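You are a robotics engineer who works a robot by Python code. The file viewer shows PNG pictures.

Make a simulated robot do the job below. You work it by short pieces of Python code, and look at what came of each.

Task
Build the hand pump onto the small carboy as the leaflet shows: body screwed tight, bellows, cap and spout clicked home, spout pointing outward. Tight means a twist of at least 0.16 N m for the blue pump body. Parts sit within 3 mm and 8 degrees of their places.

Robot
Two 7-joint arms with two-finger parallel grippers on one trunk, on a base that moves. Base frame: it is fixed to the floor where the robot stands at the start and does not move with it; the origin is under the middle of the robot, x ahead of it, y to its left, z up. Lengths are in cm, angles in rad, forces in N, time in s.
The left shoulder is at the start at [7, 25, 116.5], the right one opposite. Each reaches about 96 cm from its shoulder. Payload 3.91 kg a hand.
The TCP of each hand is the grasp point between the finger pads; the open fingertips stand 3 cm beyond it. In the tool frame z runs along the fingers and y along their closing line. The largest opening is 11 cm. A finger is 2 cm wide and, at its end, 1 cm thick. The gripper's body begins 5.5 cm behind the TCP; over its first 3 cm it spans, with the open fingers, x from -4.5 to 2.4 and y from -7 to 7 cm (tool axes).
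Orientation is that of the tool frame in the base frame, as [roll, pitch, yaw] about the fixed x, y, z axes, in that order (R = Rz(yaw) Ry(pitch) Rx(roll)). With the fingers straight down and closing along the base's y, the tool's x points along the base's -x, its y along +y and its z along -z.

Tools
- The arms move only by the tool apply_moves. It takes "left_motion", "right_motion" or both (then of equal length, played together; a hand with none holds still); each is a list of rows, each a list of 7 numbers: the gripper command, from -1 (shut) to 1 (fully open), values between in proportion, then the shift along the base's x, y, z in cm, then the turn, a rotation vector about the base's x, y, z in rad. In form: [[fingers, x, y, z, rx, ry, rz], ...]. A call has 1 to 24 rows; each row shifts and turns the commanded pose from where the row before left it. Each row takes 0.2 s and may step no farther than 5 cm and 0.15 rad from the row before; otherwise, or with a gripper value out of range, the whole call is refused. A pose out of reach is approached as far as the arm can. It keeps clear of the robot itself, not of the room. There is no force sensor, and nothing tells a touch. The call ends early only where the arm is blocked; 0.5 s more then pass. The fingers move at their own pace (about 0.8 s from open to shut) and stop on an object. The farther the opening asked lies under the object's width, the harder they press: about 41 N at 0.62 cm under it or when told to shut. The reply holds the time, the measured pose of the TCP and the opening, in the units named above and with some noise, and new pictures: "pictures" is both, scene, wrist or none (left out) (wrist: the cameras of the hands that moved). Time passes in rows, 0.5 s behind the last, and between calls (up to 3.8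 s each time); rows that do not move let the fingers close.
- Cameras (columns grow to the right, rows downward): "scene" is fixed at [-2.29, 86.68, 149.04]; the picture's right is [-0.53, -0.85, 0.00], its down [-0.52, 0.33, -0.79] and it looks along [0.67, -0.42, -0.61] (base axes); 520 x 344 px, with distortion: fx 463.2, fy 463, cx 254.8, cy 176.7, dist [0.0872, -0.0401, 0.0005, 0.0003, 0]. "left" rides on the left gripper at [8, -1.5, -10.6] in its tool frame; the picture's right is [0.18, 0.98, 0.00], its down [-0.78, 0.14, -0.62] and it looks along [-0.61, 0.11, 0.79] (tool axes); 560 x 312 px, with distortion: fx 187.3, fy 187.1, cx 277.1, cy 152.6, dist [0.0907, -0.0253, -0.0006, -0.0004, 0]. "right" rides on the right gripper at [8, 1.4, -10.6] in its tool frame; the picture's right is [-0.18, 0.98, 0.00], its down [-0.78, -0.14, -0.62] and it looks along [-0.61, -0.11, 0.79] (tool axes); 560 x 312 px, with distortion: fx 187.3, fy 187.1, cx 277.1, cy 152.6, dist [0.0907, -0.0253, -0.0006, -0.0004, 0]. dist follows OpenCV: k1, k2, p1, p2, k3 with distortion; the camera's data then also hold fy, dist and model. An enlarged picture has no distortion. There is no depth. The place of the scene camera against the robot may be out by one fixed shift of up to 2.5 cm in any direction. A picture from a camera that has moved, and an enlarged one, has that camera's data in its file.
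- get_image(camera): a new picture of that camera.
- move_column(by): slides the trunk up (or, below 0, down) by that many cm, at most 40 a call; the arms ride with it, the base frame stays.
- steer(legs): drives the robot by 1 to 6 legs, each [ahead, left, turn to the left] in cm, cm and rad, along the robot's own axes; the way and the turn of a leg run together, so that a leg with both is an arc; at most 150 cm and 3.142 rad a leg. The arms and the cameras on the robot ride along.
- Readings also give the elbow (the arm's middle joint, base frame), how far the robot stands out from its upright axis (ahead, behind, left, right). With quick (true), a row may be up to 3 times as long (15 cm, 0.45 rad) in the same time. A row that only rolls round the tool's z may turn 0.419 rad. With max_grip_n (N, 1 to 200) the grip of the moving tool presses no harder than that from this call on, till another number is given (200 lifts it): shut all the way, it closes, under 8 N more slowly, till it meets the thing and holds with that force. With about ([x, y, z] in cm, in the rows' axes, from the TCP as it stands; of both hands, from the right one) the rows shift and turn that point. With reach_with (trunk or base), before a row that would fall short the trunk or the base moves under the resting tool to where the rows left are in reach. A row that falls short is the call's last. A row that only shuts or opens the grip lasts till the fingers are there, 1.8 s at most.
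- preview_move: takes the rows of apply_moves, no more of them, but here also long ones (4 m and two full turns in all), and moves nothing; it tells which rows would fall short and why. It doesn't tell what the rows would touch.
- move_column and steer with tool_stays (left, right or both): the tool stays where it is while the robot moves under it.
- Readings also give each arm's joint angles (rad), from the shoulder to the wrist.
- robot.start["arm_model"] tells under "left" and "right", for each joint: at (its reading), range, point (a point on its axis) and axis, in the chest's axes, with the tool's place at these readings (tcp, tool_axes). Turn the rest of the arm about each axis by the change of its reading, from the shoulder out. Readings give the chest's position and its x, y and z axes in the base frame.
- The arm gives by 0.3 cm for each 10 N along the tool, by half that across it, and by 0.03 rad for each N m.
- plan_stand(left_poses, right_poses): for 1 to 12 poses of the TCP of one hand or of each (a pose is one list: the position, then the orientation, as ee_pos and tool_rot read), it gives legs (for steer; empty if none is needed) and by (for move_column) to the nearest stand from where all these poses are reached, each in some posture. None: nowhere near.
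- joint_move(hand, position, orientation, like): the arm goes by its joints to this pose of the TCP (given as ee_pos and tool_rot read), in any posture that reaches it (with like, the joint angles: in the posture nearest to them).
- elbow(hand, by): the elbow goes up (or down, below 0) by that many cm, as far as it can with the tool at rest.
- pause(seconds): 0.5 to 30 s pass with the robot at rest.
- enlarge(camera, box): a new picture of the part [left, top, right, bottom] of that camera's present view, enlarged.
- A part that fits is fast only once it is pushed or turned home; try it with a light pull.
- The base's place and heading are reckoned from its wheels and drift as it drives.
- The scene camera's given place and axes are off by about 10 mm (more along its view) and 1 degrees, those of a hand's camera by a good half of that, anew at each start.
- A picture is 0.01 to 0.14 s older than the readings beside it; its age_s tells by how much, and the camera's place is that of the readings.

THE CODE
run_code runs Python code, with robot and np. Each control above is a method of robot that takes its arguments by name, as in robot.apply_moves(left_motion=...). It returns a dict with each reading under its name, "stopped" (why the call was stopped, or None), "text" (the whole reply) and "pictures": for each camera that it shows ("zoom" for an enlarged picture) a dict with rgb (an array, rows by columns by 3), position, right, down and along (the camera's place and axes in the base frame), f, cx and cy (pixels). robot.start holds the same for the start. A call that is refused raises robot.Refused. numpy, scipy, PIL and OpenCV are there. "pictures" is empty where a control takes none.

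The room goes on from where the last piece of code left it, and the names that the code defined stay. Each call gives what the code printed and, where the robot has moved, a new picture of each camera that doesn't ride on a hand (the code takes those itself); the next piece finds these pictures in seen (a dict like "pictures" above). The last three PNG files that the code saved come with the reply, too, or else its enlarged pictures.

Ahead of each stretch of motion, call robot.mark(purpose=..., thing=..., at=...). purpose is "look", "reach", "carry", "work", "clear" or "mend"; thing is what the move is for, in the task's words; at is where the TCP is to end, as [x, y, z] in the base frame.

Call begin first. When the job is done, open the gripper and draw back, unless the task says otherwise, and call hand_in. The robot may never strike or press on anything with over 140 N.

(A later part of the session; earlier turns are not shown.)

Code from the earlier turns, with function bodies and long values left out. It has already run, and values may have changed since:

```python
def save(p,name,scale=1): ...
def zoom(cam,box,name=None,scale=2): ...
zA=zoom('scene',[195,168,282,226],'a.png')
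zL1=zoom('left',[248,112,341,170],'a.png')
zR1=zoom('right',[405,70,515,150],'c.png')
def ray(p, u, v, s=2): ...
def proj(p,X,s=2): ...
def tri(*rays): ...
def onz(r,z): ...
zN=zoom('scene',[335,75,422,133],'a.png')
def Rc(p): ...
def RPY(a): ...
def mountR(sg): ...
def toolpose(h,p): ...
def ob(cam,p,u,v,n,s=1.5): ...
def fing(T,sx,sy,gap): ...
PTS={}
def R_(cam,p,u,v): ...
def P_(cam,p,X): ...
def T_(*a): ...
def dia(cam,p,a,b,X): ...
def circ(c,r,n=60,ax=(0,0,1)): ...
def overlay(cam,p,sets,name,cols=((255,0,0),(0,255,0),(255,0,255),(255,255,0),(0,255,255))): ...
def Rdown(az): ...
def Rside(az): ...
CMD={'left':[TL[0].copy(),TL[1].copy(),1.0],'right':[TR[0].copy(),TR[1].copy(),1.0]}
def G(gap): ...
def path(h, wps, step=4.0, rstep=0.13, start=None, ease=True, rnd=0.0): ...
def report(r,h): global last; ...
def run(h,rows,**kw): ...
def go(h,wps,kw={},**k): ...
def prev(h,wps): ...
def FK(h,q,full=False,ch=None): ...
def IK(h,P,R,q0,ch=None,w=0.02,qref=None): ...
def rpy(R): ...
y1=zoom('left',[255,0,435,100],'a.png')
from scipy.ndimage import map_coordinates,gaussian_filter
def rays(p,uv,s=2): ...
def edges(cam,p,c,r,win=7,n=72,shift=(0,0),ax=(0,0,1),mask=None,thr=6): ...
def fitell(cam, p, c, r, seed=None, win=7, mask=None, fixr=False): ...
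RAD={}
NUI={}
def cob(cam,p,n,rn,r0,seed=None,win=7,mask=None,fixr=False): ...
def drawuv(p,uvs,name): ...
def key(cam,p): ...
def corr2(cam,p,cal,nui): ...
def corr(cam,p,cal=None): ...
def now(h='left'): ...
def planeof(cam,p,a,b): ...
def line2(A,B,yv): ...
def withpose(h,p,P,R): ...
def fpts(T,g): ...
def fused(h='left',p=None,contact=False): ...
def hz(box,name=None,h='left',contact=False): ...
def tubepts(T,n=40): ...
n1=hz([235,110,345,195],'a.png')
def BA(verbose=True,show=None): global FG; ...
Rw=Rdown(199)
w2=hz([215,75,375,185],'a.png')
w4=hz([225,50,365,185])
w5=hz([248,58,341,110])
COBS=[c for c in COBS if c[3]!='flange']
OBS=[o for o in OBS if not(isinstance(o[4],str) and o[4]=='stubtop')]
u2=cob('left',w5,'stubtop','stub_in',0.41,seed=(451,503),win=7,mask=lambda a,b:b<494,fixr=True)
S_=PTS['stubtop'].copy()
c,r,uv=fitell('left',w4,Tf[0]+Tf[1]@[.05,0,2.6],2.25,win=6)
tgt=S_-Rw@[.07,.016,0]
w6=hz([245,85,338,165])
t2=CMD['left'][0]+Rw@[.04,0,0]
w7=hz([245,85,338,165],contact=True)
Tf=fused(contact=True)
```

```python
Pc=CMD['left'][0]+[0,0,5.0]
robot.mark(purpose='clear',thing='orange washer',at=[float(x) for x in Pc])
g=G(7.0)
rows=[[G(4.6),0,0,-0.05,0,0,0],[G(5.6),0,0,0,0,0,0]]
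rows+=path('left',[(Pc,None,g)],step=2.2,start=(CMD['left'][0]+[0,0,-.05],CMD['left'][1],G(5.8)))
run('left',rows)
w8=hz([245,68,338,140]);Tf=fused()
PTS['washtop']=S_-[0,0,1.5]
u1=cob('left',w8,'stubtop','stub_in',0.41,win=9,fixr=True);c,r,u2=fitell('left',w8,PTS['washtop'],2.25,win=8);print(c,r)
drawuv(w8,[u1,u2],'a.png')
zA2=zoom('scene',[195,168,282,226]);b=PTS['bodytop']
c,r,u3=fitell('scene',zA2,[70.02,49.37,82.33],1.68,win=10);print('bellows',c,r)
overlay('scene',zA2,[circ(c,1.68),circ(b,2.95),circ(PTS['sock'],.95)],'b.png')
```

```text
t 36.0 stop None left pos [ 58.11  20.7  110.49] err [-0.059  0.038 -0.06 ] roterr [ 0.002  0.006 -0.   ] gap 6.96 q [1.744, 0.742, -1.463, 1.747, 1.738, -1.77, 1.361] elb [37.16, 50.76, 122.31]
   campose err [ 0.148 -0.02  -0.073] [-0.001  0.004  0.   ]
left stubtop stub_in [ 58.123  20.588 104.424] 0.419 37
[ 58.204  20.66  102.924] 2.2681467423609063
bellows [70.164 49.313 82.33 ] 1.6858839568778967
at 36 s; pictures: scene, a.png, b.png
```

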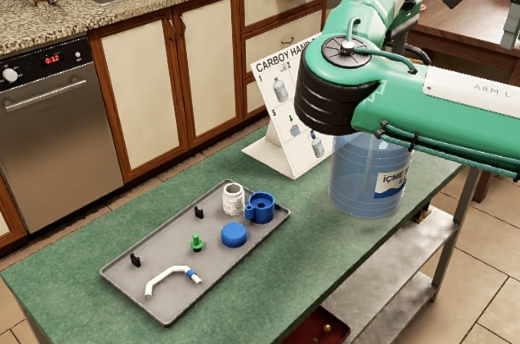

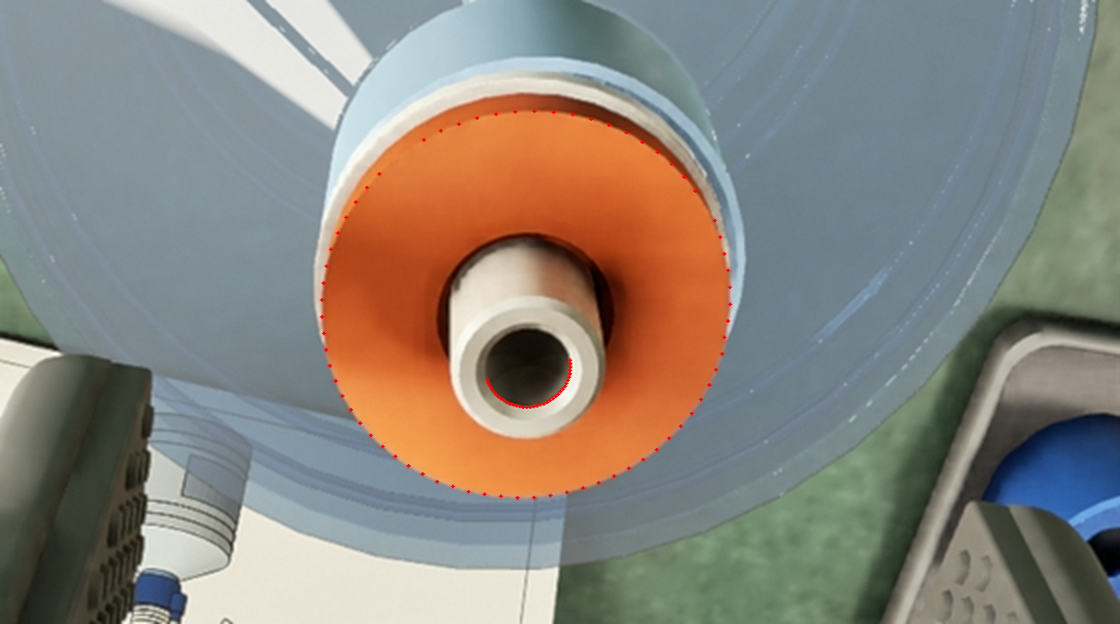

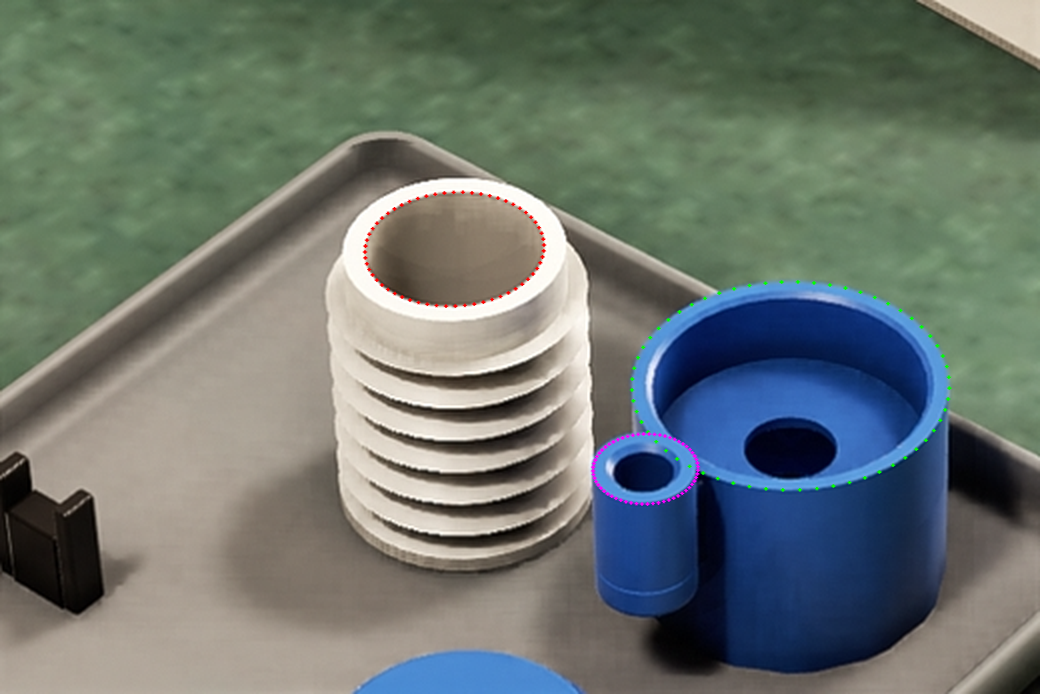

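```python
BEL=c.copy();B=PTS['bodytop'].copy()
azb=268;Rb=Rdown(azb)
robot.mark(purpose='reach',thing='blue pump body',at=[float(B[0]),float(B[1]),81.0])
rows=path('left',[([60,35,110],Rdown(222),None),([B[0],B[1],97],Rdown(260),None),([B[0],B[1],87.5],Rb,None)],step=3.8,rnd=1.5)
print(robot.preview_move(left_motion=rows)['text'])
run('left',rows)
b1=hz([190,50,380,200]);Tf=fused()
c,r,uv=fitell('left',b1,B,2.95,win=10);print(c,r,len(uv),c-B,'tool',Tf[1].T@(c-Tf[0]))
overlay('left',b1,[circ(B,2.95),circ(BEL,1.68),circ(PTS['sock'],.95)],'a.png')
```

```text
every row is in reach
t 39.1 stop None left pos [64.74 45.32 87.37] err [-0.158  0.147 -0.13 ] roterr [-0.002  0.008  0.003] gap 6.96 q [1.436, 0.997, -1.627, 1.393, 1.531, -1.395, 1.939] elb [30.06, 57.66, 113.45]
   campose err [-0.101  0.015 -0.138] [-0.002  0.008  0.003]
[64.87  45.269 80.93 ] 2.978951805450859 72 [-0.028  0.095  0.   ] tool [-0.029 -0.128  6.47 ]
at 39 s; pictures: scene, a.png
```

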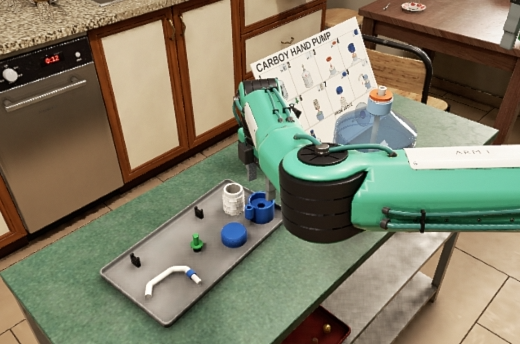

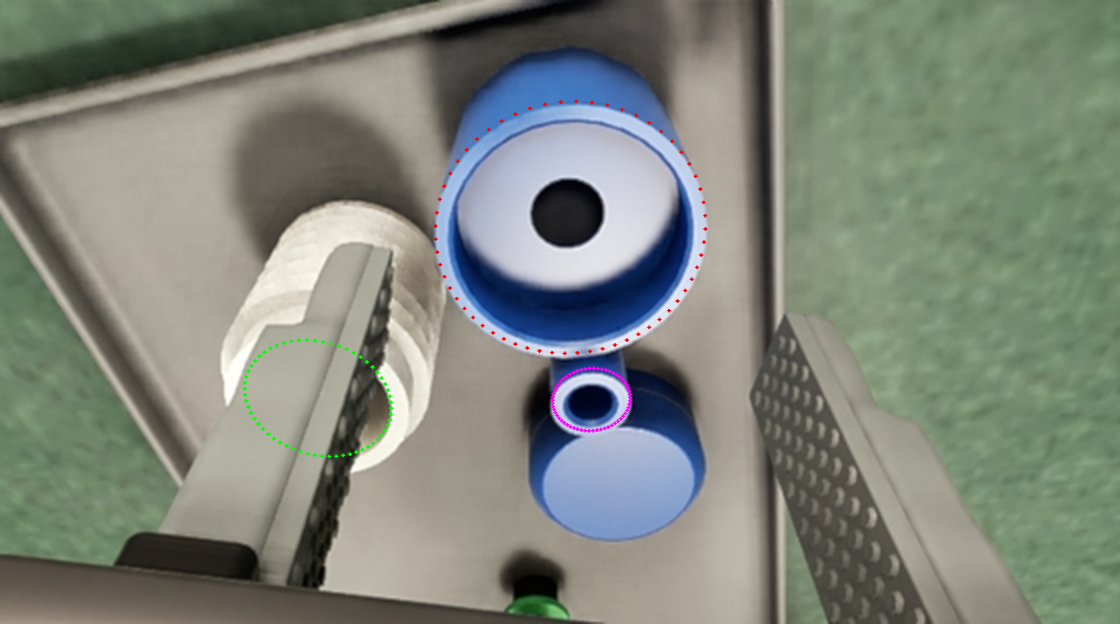

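```python
cob('left',b1,'bodytop','body_out',2.95,win=8)
go('left',[([B[0]+0.03,B[1]+0.0,81.05],Rb,G(6.9))],step=2.0)
b2=hz([190,70,400,205],'a.png');Tf=fused()
c,r,uv=fitell('left',b2,B,2.95,win=10);print(c,r,len(uv),c-B,'tool',Tf[1].T@(c-Tf[0]))
if np.linalg.norm((c-Tf[0])[:2])<0.35 and abs(Tf[0][2]-81.05)<.25:
    run('left',[[-1,0,0,0,0,0,0]],max_grip_n=15)
b3=hz([190,70,400,205],'b.png');Tf=fused()
c,r,uv=fitell('left',b3,B,2.95,win=10);print(c,r,len(uv),c-B,'tool',Tf[1].T@(c-Tf[0]))
```

```text
left bodytop body_out [64.87  45.268 80.93 ] 2.979 72
t 40.5 stop None left pos [64.94 45.15 80.95] err [ 0.012 -0.023 -0.1  ] roterr [-0.002  0.008  0.003] gap 6.96 q [1.332, 0.958, -1.63, 1.328, 1.497, -1.293, 1.922] elb [30.89, 56.57, 110.5]
   campose err [ 0.026  0.127 -0.07 ] [-0.003  0.008 -0.001]
[64.911 45.237 80.93 ] 2.9880634211506854 68 [0.012 0.064 0.   ] tool [-0.05   0.031  0.051]
t 42.2 stop None left pos [64.95 45.13 80.94] err [ 0.022 -0.043 -0.11 ] roterr [-0.005 -0.     0.003] gap 5.85 q [1.354, 0.962, -1.663, 1.333, 1.515, -1.276, 1.922] elb [31.06, 56.64, 110.93]
   campose err [ 0.031  0.006 -0.101] [-0.005  0.     0.002]
[64.935 45.234 80.93 ] 2.988110069484953 64 [0.037 0.061 0.   ] tool [-0.083  0.014  0.039]
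at 42 s; pictures: scene, a.png, b.png
```

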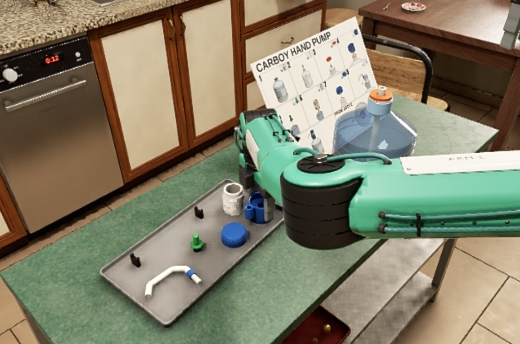

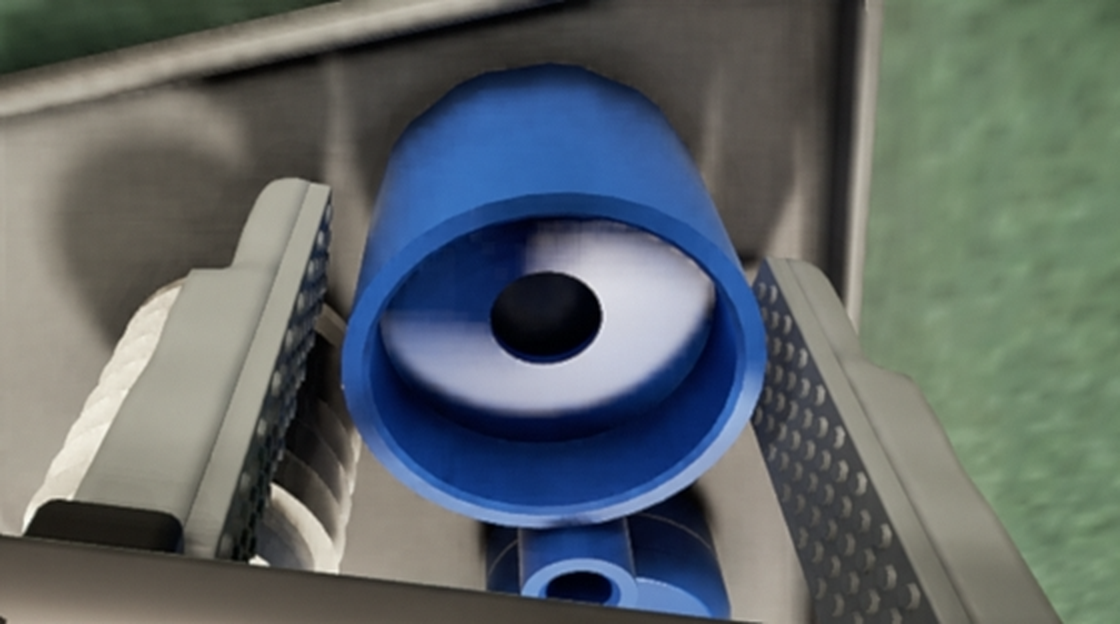

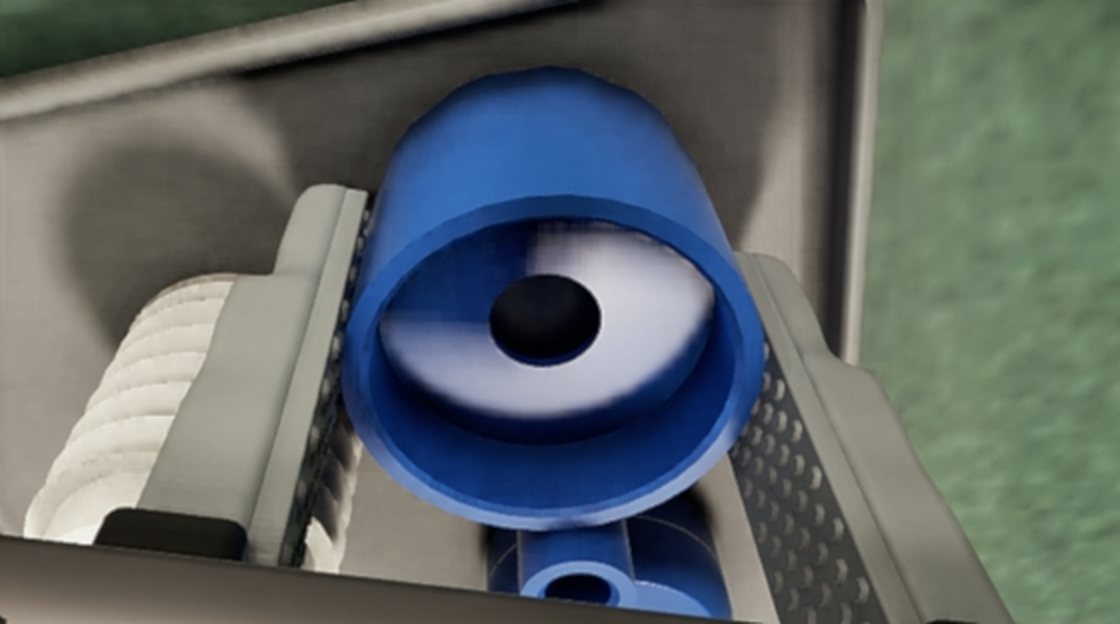

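```python
cob('left',b2,'bodytop','body_out',2.95,win=8);cob('left',w2,'washer','wash_out',2.25,win=8)
OBS=[o for o in OBS if not(isinstance(o[4],str) and (o[4]=='bodyhole' or (o[4]=='captop' and o[2]==965)))]
for cam,p,wn in (('left',b2,9),('left',b1,7),('left',y1,6),('scene',zA,5),('right',zR1,4),('left',zL1,4),('left',w7,6)):
    try: cob(cam,p,'bodyhole','hole',.87,win=wn)
    except Exception as e: print(e)
COBS=[c for c in COBS if not(c[3]=='stubtop' and c[1]['position'][2]==w8['position'][2])]
u1=cob('left',w8,'stubtop','stub_in',0.42,seed=(527,367),win=4,fixr=True)
u2=cob('left',w8,'washtop','wash_out',2.25,win=6)
n3s=zoom('scene',[350,75,410,120]);u3=cob('scene',n3s,'washtop','wash_out',2.25,win=7,mask=lambda a,b:not(465<a<620 and b<300));
drawuv(n3s,[u3],'a.png');drawuv(w8,[u1,u2],'b.png')
BA(show=['stubtop','bodytop','bodyhole','valvetop','captop','sock','washtop','washer'])
```

```text
left bodytop body_out [64.91  45.237 80.93 ] 2.988 68
left washer wash_out [58.253 60.968 76.922] 2.264 72
left bodyhole hole [64.918 45.222 79.312] 0.874 72
left bodyhole hole [64.875 45.266 79.312] 0.858 72
left bodyhole hole [64.885 45.171 79.312] 0.863 72
scene bodyhole hole [64.909 45.167 79.312] 0.87 72
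right bodyhole hole [64.916 45.184 79.312] 0.846 72
left bodyhole hole [64.914 45.17  79.312] 0.839 72
left bodyhole hole [64.862 45.191 79.312] 0.847 47
left stubtop stub_in [ 58.085  20.555 104.424] 0.419 40
left washtop wash_out [ 58.204  20.66  102.924] 2.268 69
scene washtop wash_out [ 58.362  20.405 102.924] 2.256 59
scene [-0.136 -0.168  1.231] [-0.07  -1.152 -0.018] sd [0.107 0.132 0.095] [0.077 0.065 0.067]
left [-0.813 -0.25   0.974] [-0.446 -0.759  0.084] sd [0.033 0.04  0.056] [0.119 0.106 0.104]
right [0.199 0.054 0.007] [0.032 0.216 0.019] sd [0.061 0.071 0.067] [0.229 0.192 0.105]
FG [0.975 2.938 0.076] {'bel_in': 1.682, 'body_out': 2.951, 'hole': 0.86, 'stub_in': 0.43, 'wash_out': 2.248}
bodyhole [64.872 45.184 79.366] [0.04  0.037 0.06 ]
bodytop [64.869 45.188 80.975] [0.039 0.037 0.058]
captop [61.685 53.985 78.85 ] [0.052 0.044 0.074]
sock [63.708 49.    81.547] [0.045 0.04  0.065]
stubtop [ 58.151  20.634 104.396] [0.049 0.049 0.054]
valvetop [63.171 62.084 80.476] [0.05  0.044 0.07 ]
washer [58.312 60.941 76.971] [0.045 0.043 0.07 ]
washtop [ 58.162  20.666 103.092] [0.05  0.05  0.054]
nui [ 25.57  43.3  137.63] [ 0.051  0.015 -0.026] [ 0.184 -1.324  0.119]
nui [ 50.71  37.75 114.03] [-0.056 -0.012 -0.029] [-0.757 -0.45   0.464]
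nui [ 50.93  16.78 123.87] [-0.03  -0.052 -0.022] [-0.707  0.077  1.24 ]
nui [ 51.13  16.69 121.14] [0.022 0.07  0.   ] [1.133 0.424 0.115]
nui [ 51.15  16.66 116.17] [-0.005  0.016 -0.001] [-0.93  -0.197  0.364]
nui [51.29 56.96 90.07] [-0.039  0.04   0.039] [-0.683 -0.691 -0.043]
nui [51.39 57.02 95.1 ] [-0.018 -0.004 -0.02 ] [ 0.125 -0.339 -0.7  ]
nui [66.07 37.24 98.01] [ 0.011 -0.043  0.016] [0.965 0.215 0.027]
nui [66.21 37.16 91.59] [ 0.051 -0.004  0.056] [ 0.126  0.418 -0.177]
nui [ 76.58  46.99 104.57] [ 0.024 -0.003 -0.041] [-0.714  1.83  -0.087]
nui [ 34.15   5.91 129.25] [0.017 0.    0.009] [0.304 0.497 1.23 ]
cost 36.458644362904366 1984
at 42 s; pictures: a.png, b.png
```

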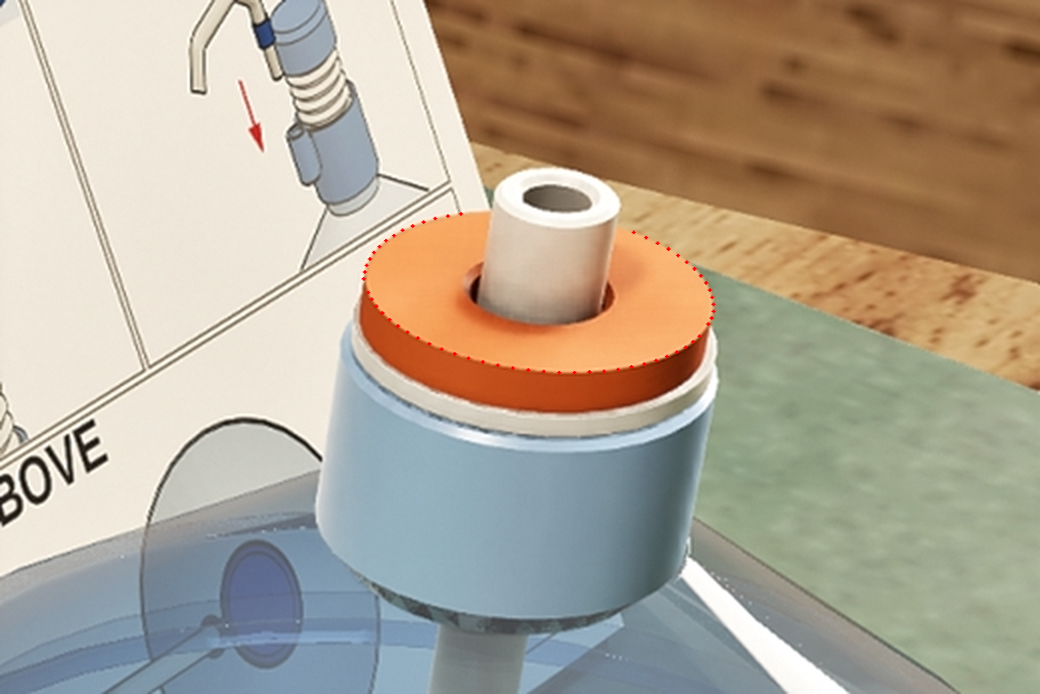

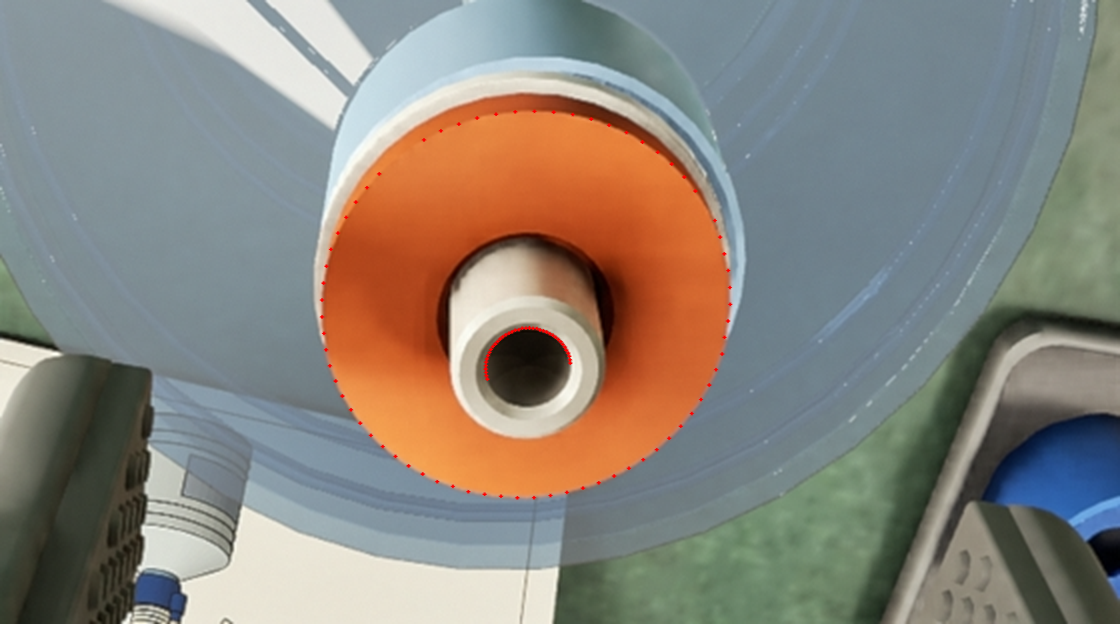

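```python
for zt in (102.0,102.1,102.2):
    print(fitell('scene',zN,[58.15,20.65,zt],2.0,seed=(546,276),win=8)[:2])
N=np.array([58.13,20.69,102.12])
sets=[circ(N-[0,0,.13],2.47),circ(N-[0,0,2.42],2.47),circ(N,2.34)]
overlay('left',w5,sets,'a.png');overlay('left',n1,sets,'b.png');overlay('scene',n3s,sets,'c.png')
def inhand(p,T,c0,r,win=8,mask=None,seed=None):
    # centre of a level circle of known radius, in the tool frame, from one picture (scale gives depth)
    sv=NUI.pop(key('left',p),None)
    c,rr,uv=fitell('left',p,T[0]+T[1]@np.array(c0,float),r,win=win,mask=mask,seed=seed);o=corr('left',p)['position']
    if sv is not None: NUI[key('left',p)]=sv
    return T[1].T@(o+(c-o)*r/rr-T[0]),T[1].T@(c-T[0]),rr,len(uv)
Tf=fused();print(inhand(b3,Tf,[-.05,0,0],2.951));print(inhand(b3,Tf,[-.05,0,1.6],.86))
```

```text
(array([ 58.321,  20.436, 102.   ]), np.float64(1.9910146531270216))
(array([ 58.193,  20.578, 102.1  ]), np.float64(1.9867365928134149))
(array([ 58.065,  20.72 , 102.2  ]), np.float64(1.9824469570283192))
(array([-0.012, -0.007, -0.058]), array([-0.057,  0.006, -0.   ]), np.float64(2.9688177330763303), 64)
(array([ 0.023, -0.028,  1.495]), array([-0.047, -0.007,  1.6  ]), np.float64(0.8680953221323012), 72)
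at 42 s; pictures: a.png, b.png, c.png
```

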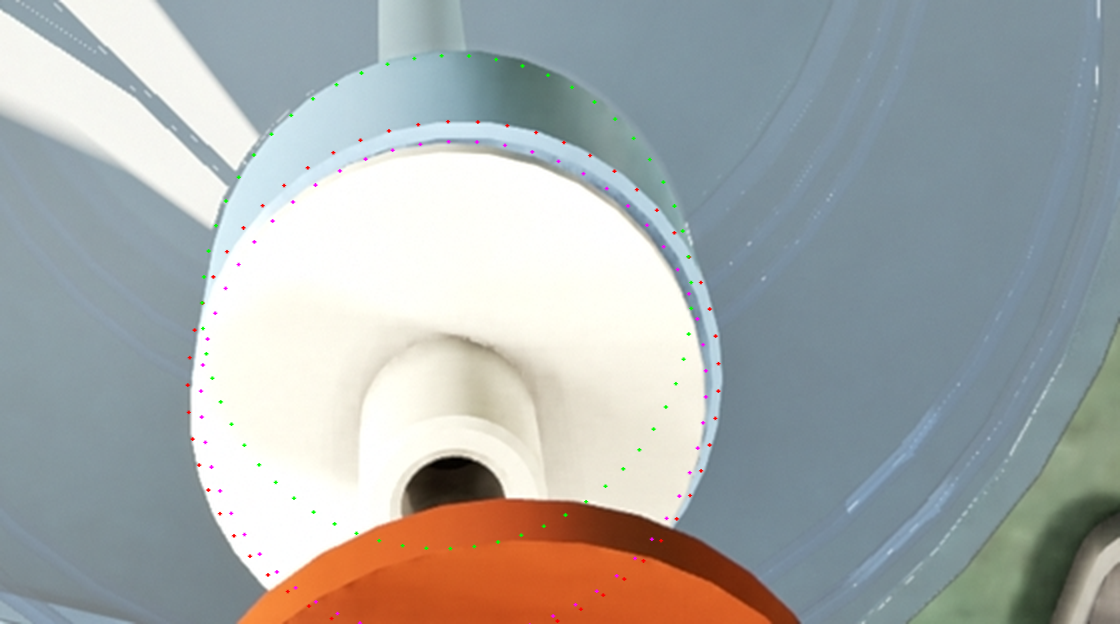

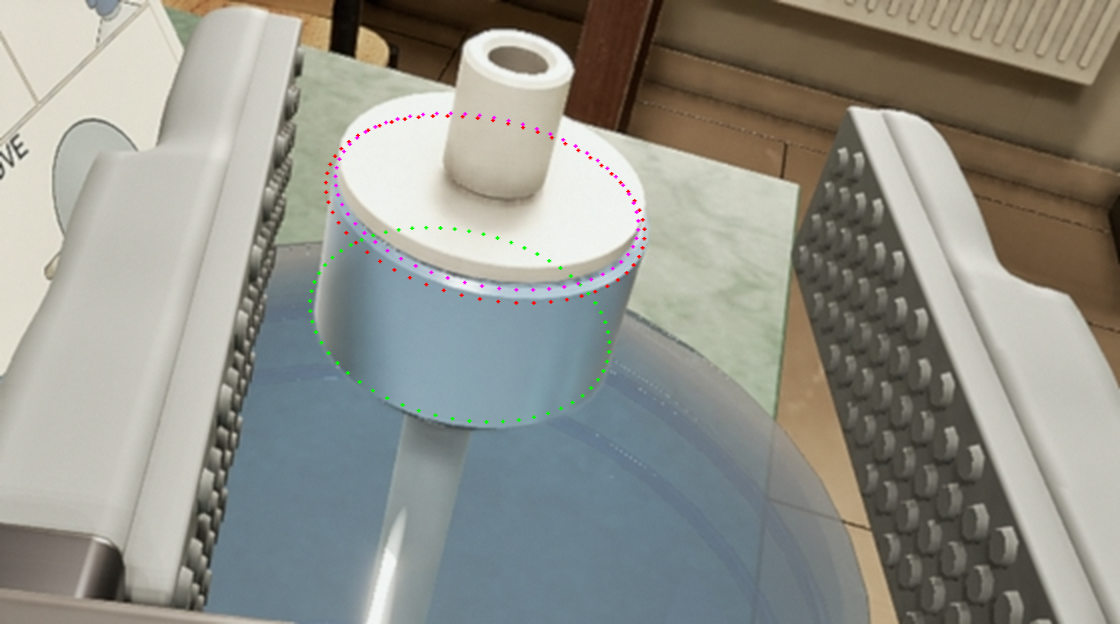

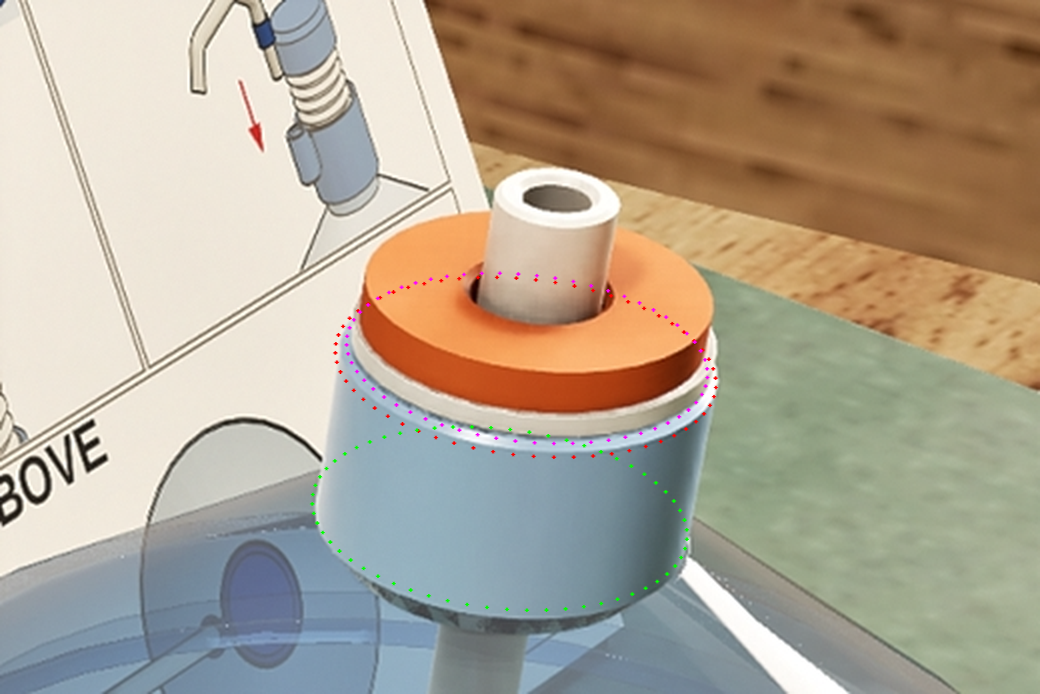

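```python
N=np.array([58.12,20.66,102.18]);az0=226;R0=Rdown(az0)
robot.mark(purpose='carry',thing='blue pump body',at=[58.12,20.66,105.4])
P0=CMD['left'][0].copy()
rows=path('left',[(P0+[0,0,4],None,None),(P0+[-0.5,0,12],Rdown(264),None),([60.5,33,112],Rdown(238),None),([N[0],N[1],112.5],R0,None),([N[0],N[1],110],R0,None)],step=3.6,rnd=1.3)
print(robot.preview_move(left_motion=rows)['text'])
run('left',rows)
b4=hz([215,55,375,200]);Tf=fused()
print(inhand(b4,Tf,[0,0,-.05],2.951));print('neck in tool',Tf[1].T@(N-Tf[0]))
def necksets(): return [circ(N-[0,0,.13],2.46),circ(N-[0,0,2.55],2.46),circ(PTS['washtop'],2.25)]
overlay('left',b4,necksets()+[circ(Tf[0]+Tf[1]@[0,0,4.47],2.95)],'a.png')
```

```text
every row is in reach
t 45.8 stop None left pos [ 57.97  20.65 109.99] err [-0.15 -0.01 -0.01] roterr [-0.005  0.004 -0.002] gap 5.85 q [1.749, 0.749, -1.482, 1.758, 1.744, -1.749, 1.833] elb [37.06, 51.0, 122.36]
   campose err [-0.055  0.096 -0.091] [-0.004  0.007 -0.003]
(array([-0.021, -0.004, -0.04 ]), array([-0.013, -0.006, -0.05 ]), np.float64(2.947892629197397), 65)
neck in tool [-0.11  -0.082  7.796]
at 46 s; pictures: scene, a.png
```

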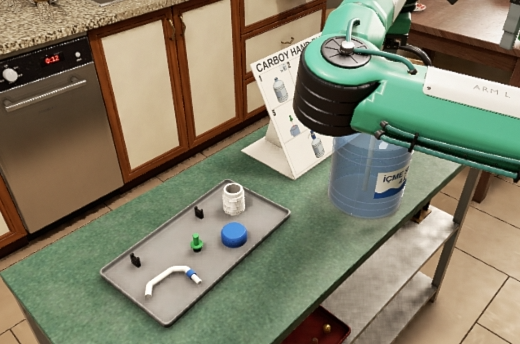

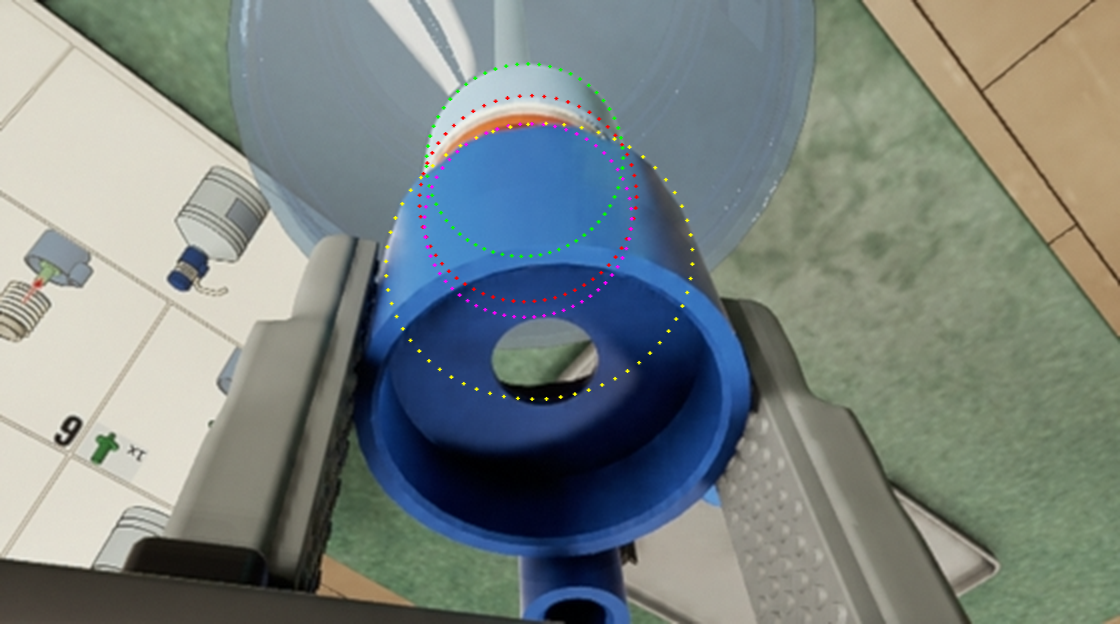

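```python
def bodycheck(name='a.png',box=[215,70,375,200]):
    z=hz(box,contact=True);T=fused(contact=True)
    ih=inhand(z,T,[0,0,-.05],2.951);print('body in hand',ih[0],ih[3],'body top z',(T[0]+T[1]@ih[0])[2],'neck in tool',T[1].T@(N-T[0]))
    overlay('left',z,[circ(N-[0,0,2.55],2.46),circ(PTS['stubtop'],.43)],name);return z,T
go('left',[([N[0]+.08,N[1],108.2],R0,None),([N[0]+.08,N[1],106.2],R0,None)],step=0.9)
bodycheck();
```

```text
t 47.3 stop None left pos [ 58.11  20.63 106.16] err [-0.09 -0.03 -0.04] roterr [-0.004  0.005 -0.002] gap 5.85 q [1.689, 0.759, -1.501, 1.78, 1.691, -1.7, 1.833] elb [37.14, 51.01, 120.48]
   campose err [-0.149  0.092 -0.081] [-0.002  0.008 -0.002]
body in hand [-0.019 -0.001 -0.038] 58 body top z 106.19015399675523 neck in tool [-0.045 -0.021  3.972]
at 47 s; pictures: scene, a.png
```

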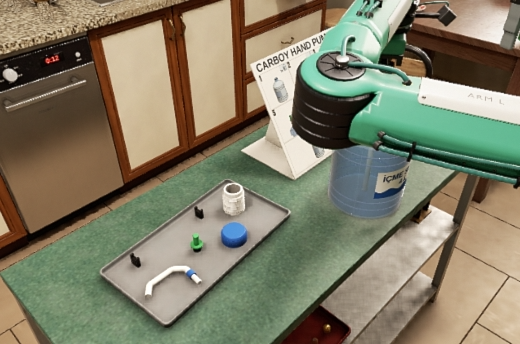

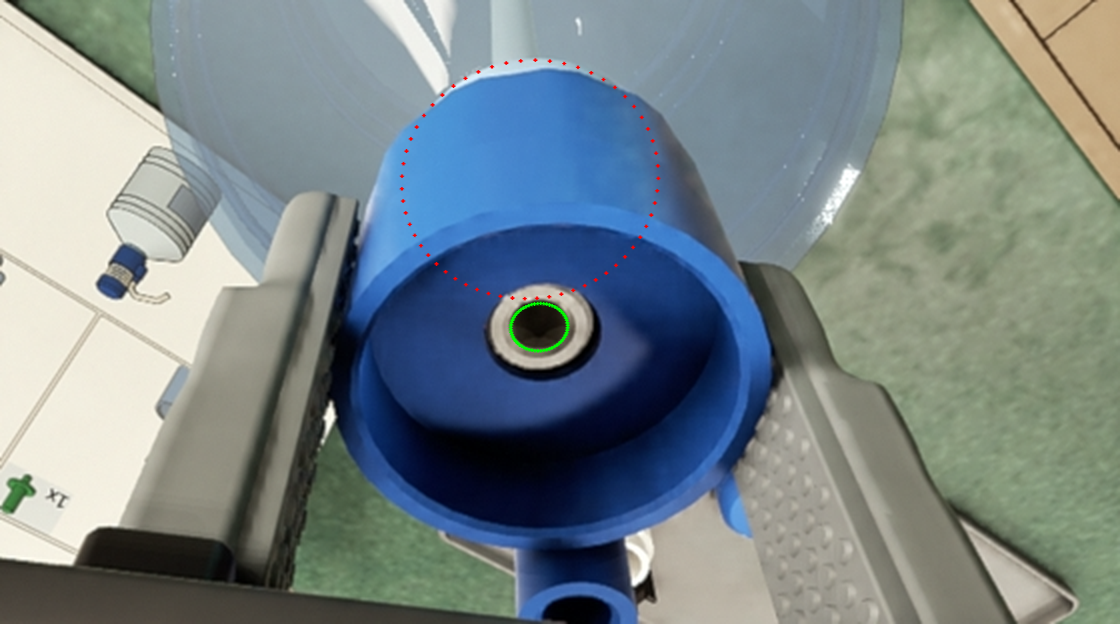

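```python
run('left',[[-1,0,0,-0.35,0,0,0],[-1,0,0,-0.35,0,0,0],[-1,0,0,-0.25,0,0,0]])
bodycheck();print(last['text'])
lab0=zoom('right',[305,58,398,112],'b.png')
```

```text
t 48.2 stop None left pos [ 58.14  20.71 105.79] err [-0.06  0.05  0.54] roterr [-0.005  0.002 -0.002] gap 5.83 q [1.681, 0.759, -1.503, 1.78, 1.682, -1.693, 1.831] elb [37.06, 50.98, 119.83]
   campose err [-0.122  0.115  0.453] [-0.003  0.003 -0.003]
body in hand [-0.    -0.009 -0.168] 58 body top z 105.94099228703135 neck in tool [ 0.033 -0.034  3.593]
t: 48.2
left_ee_pos: [58.14, 20.71, 105.79]
left_tool_rot: [-3.139, -0.005, -2.341]
left_finger_gap: 5.83
left_joint angles: [1.681, 0.759, -1.503, 1.78, 1.682, -1.693, 1.831]
left_elbow: [37.06, 50.98, 119.83]
right_ee_pos: [42.16, 4.37, 118.7]
right_tool_rot: [-3.139, 0.0, 3.141]
right_finger_gap: 10.99
right_joint angles: [1.679, 0.14, -1.103, 1.831, -1.325, 2.004, -1.37]
right_elbow: [46.28, -28.65, 121.86]
left joints allow a turn about the tool's z of: [4.712, -1.222]
trunk travel left (down, up): [-60.0, 34.0]
robot x, y, heading: [-0.0, 0.16, 0.001]
stands out: [63.8, 29.0, 58.6, 35.9]
chest position: [0.33, 0.09, 116.57]
chest axes: [[1.0, 0.0001, -0.0028], [-0.0001, 1.0, -0.0009], [0.0028, 0.0009, 1.0]]
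at 48 s; pictures: scene, a.png, b.png
```

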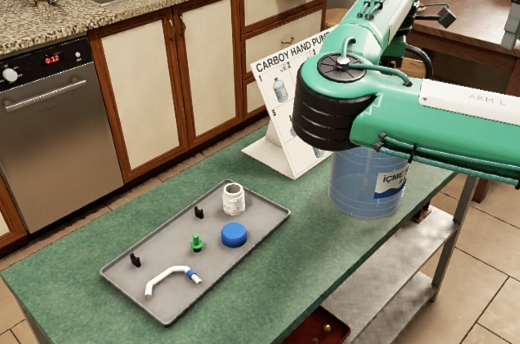

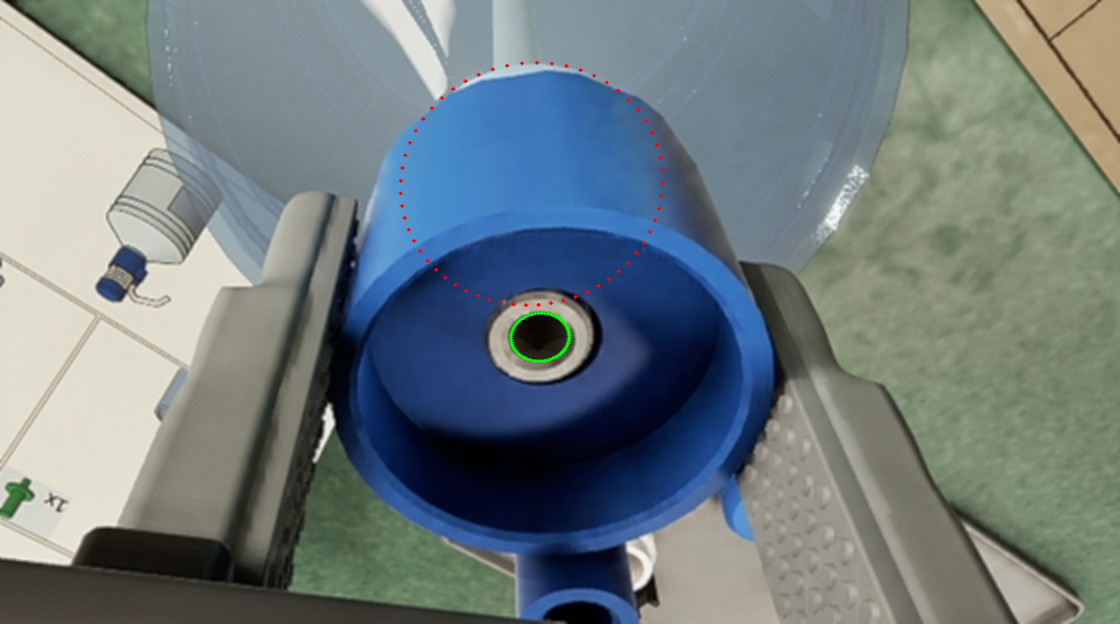

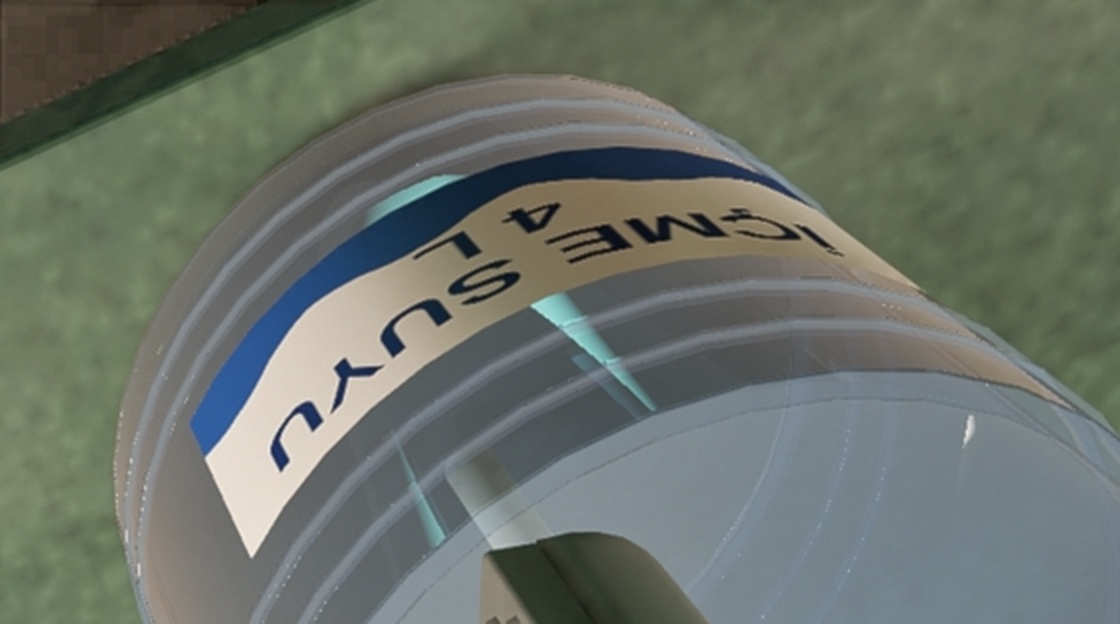

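```python
AZ=226.
def turn(deg,dz=0,g=-1,step=0.14,**kw):
    global AZ
    n=max(1,int(np.ceil(abs(np.radians(deg))/step)));a=np.radians(deg)/n
    r=run('left',[[g,0,0,dz/n,0,0,a] for i in range(n)],**kw);AZ+=deg;return r
def sockaz(z,T,zt):
    # azimuth of the side socket from the hand camera
    for a0 in [np.degrees(np.arctan2(*(T[1]@[-np.cos(np.radians(19)),np.sin(np.radians(19)),0])[1::-1]))]:
        pass
def labaz():
    z=zoom('right',[305,58,398,112]);return z
robot.mark(purpose='work',thing='blue pump body',at=[58.12,20.66,105.2])
run('left',[[-1,0,0,0.22,0,0,-0.06]],max_grip_n=11) if False else None
rows=[[-1,0,0,0.2,0,0,-0.07]]+[[-1,0,0,-0.012,0,0,-(np.radians(100)-.07)/12]]*12
run('left',rows,max_grip_n=11);AZ-=100
z,T=bodycheck()
lab1=zoom('right',[305,58,398,112],'b.png')
```

```text
t 51.2 stop None left pos [ 58.04  20.66 105.58] err [-0.16   0.     0.274] roterr [-0.003 -0.     0.003] gap 5.84 q [1.651, 0.757, -1.461, 1.784, 1.662, -1.717, 0.096] elb [37.25, 50.81, 119.08]
   campose err [-0.063  0.059  0.2  ] [-0.002  0.001  0.001]
body in hand [-0.006 -0.014 -0.222] 66 body top z 105.78750735924363 neck in tool [-0.038  0.048  3.385]
at 51 s; pictures: scene, a.png, b.png
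```

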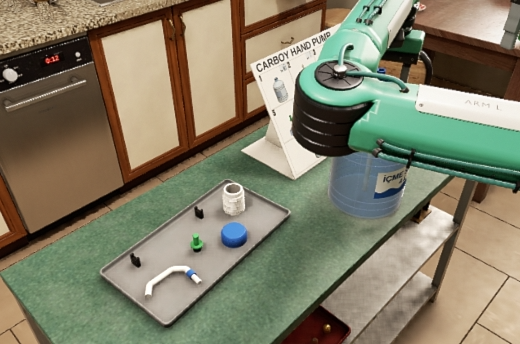

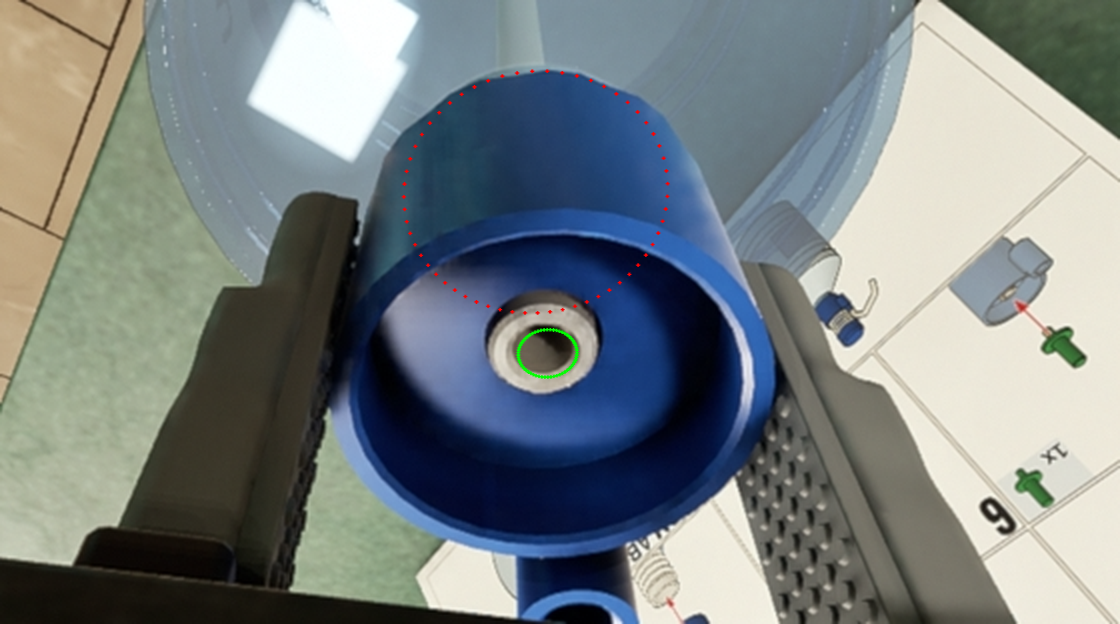

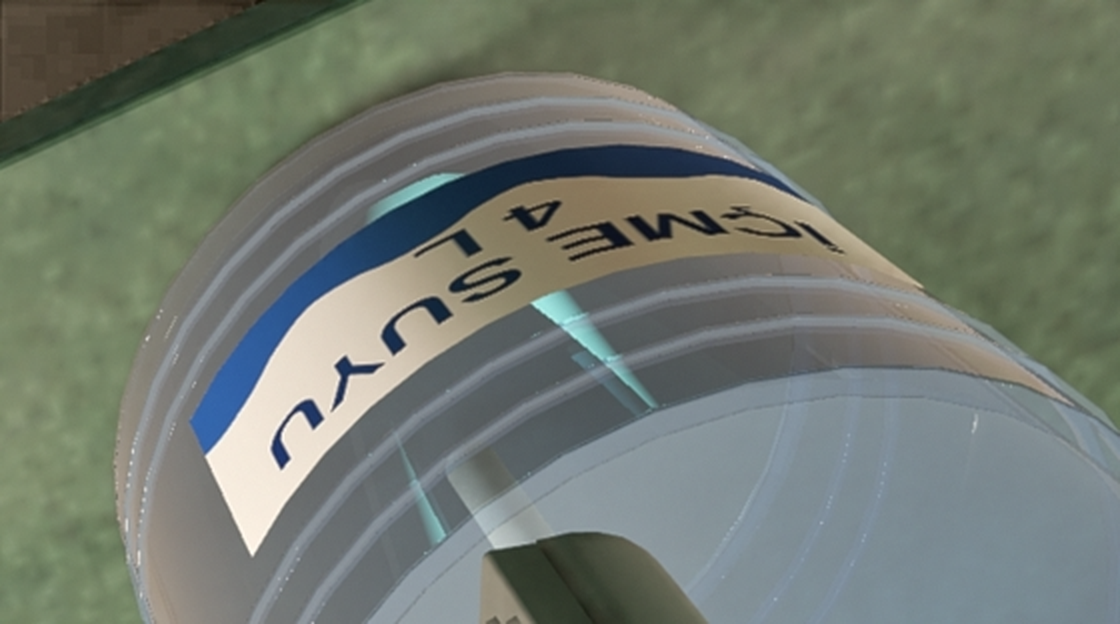

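```python
def sockang(z,T,top):
    # socket direction in the tool frame (deg, about world z, from tool x), by colour-edge fit of its top rim
    best=None
    img=gaussian_filter(z['rgb'].astype(float),(.7,.7,0))
    for a in np.arange(-200,-100,.5):
        A=np.radians(a);c=T[0]+T[1]@np.array([4*np.cos(A),-4*np.sin(A),top-.57]);sc=0
        ui=P_('left',z,circ(c,.48,24));uo=P_('left',z,circ(c,.82,24))
        ok=(ui[:,1]<z['rgb'].shape[0]*2-3)&(uo[:,1]<z['rgb'].shape[0]*2-3)
        if ok.sum()<5: continue
        f=lambda uv:map_coordinates(img.sum(2),[(uv[ok,1]+.5)/2-.5,(uv[ok,0]+.5)/2-.5],order=1,mode='nearest')
        sc=np.mean(f(uo)-f(ui))
        if best is None or sc>best[0]: best=(sc,a)
    return best
print(sockang(z,T,-.22))
turn(-130,dz=-0.15)
z,T=bodycheck();print(sockang(z,T,-.25))
lab1=zoom('right',[305,58,398,112],'b.png')
```

```text
(np.float64(398.25386964260764), np.float64(-161.5))
t 54.9 stop None left pos [ 58.09  20.75 105.38] err [-0.11   0.09   0.224] roterr [-0.003  0.001  0.005] gap 5.84 q [1.618, 0.754, -1.419, 1.784, 1.644, -1.744, -2.168] elb [37.34, 51.02, 118.29]
   campose err [-0.076  0.039  0.199] [-0.001  0.002  0.006]
body in hand [ 0.017 -0.005 -0.006] 18 body top z 105.38151837608676 neck in tool [0.033 0.072 3.195]
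(np.float64(205.24088032144257), np.float64(-160.0))
at 55 s; pictures: scene, a.png, b.png
```

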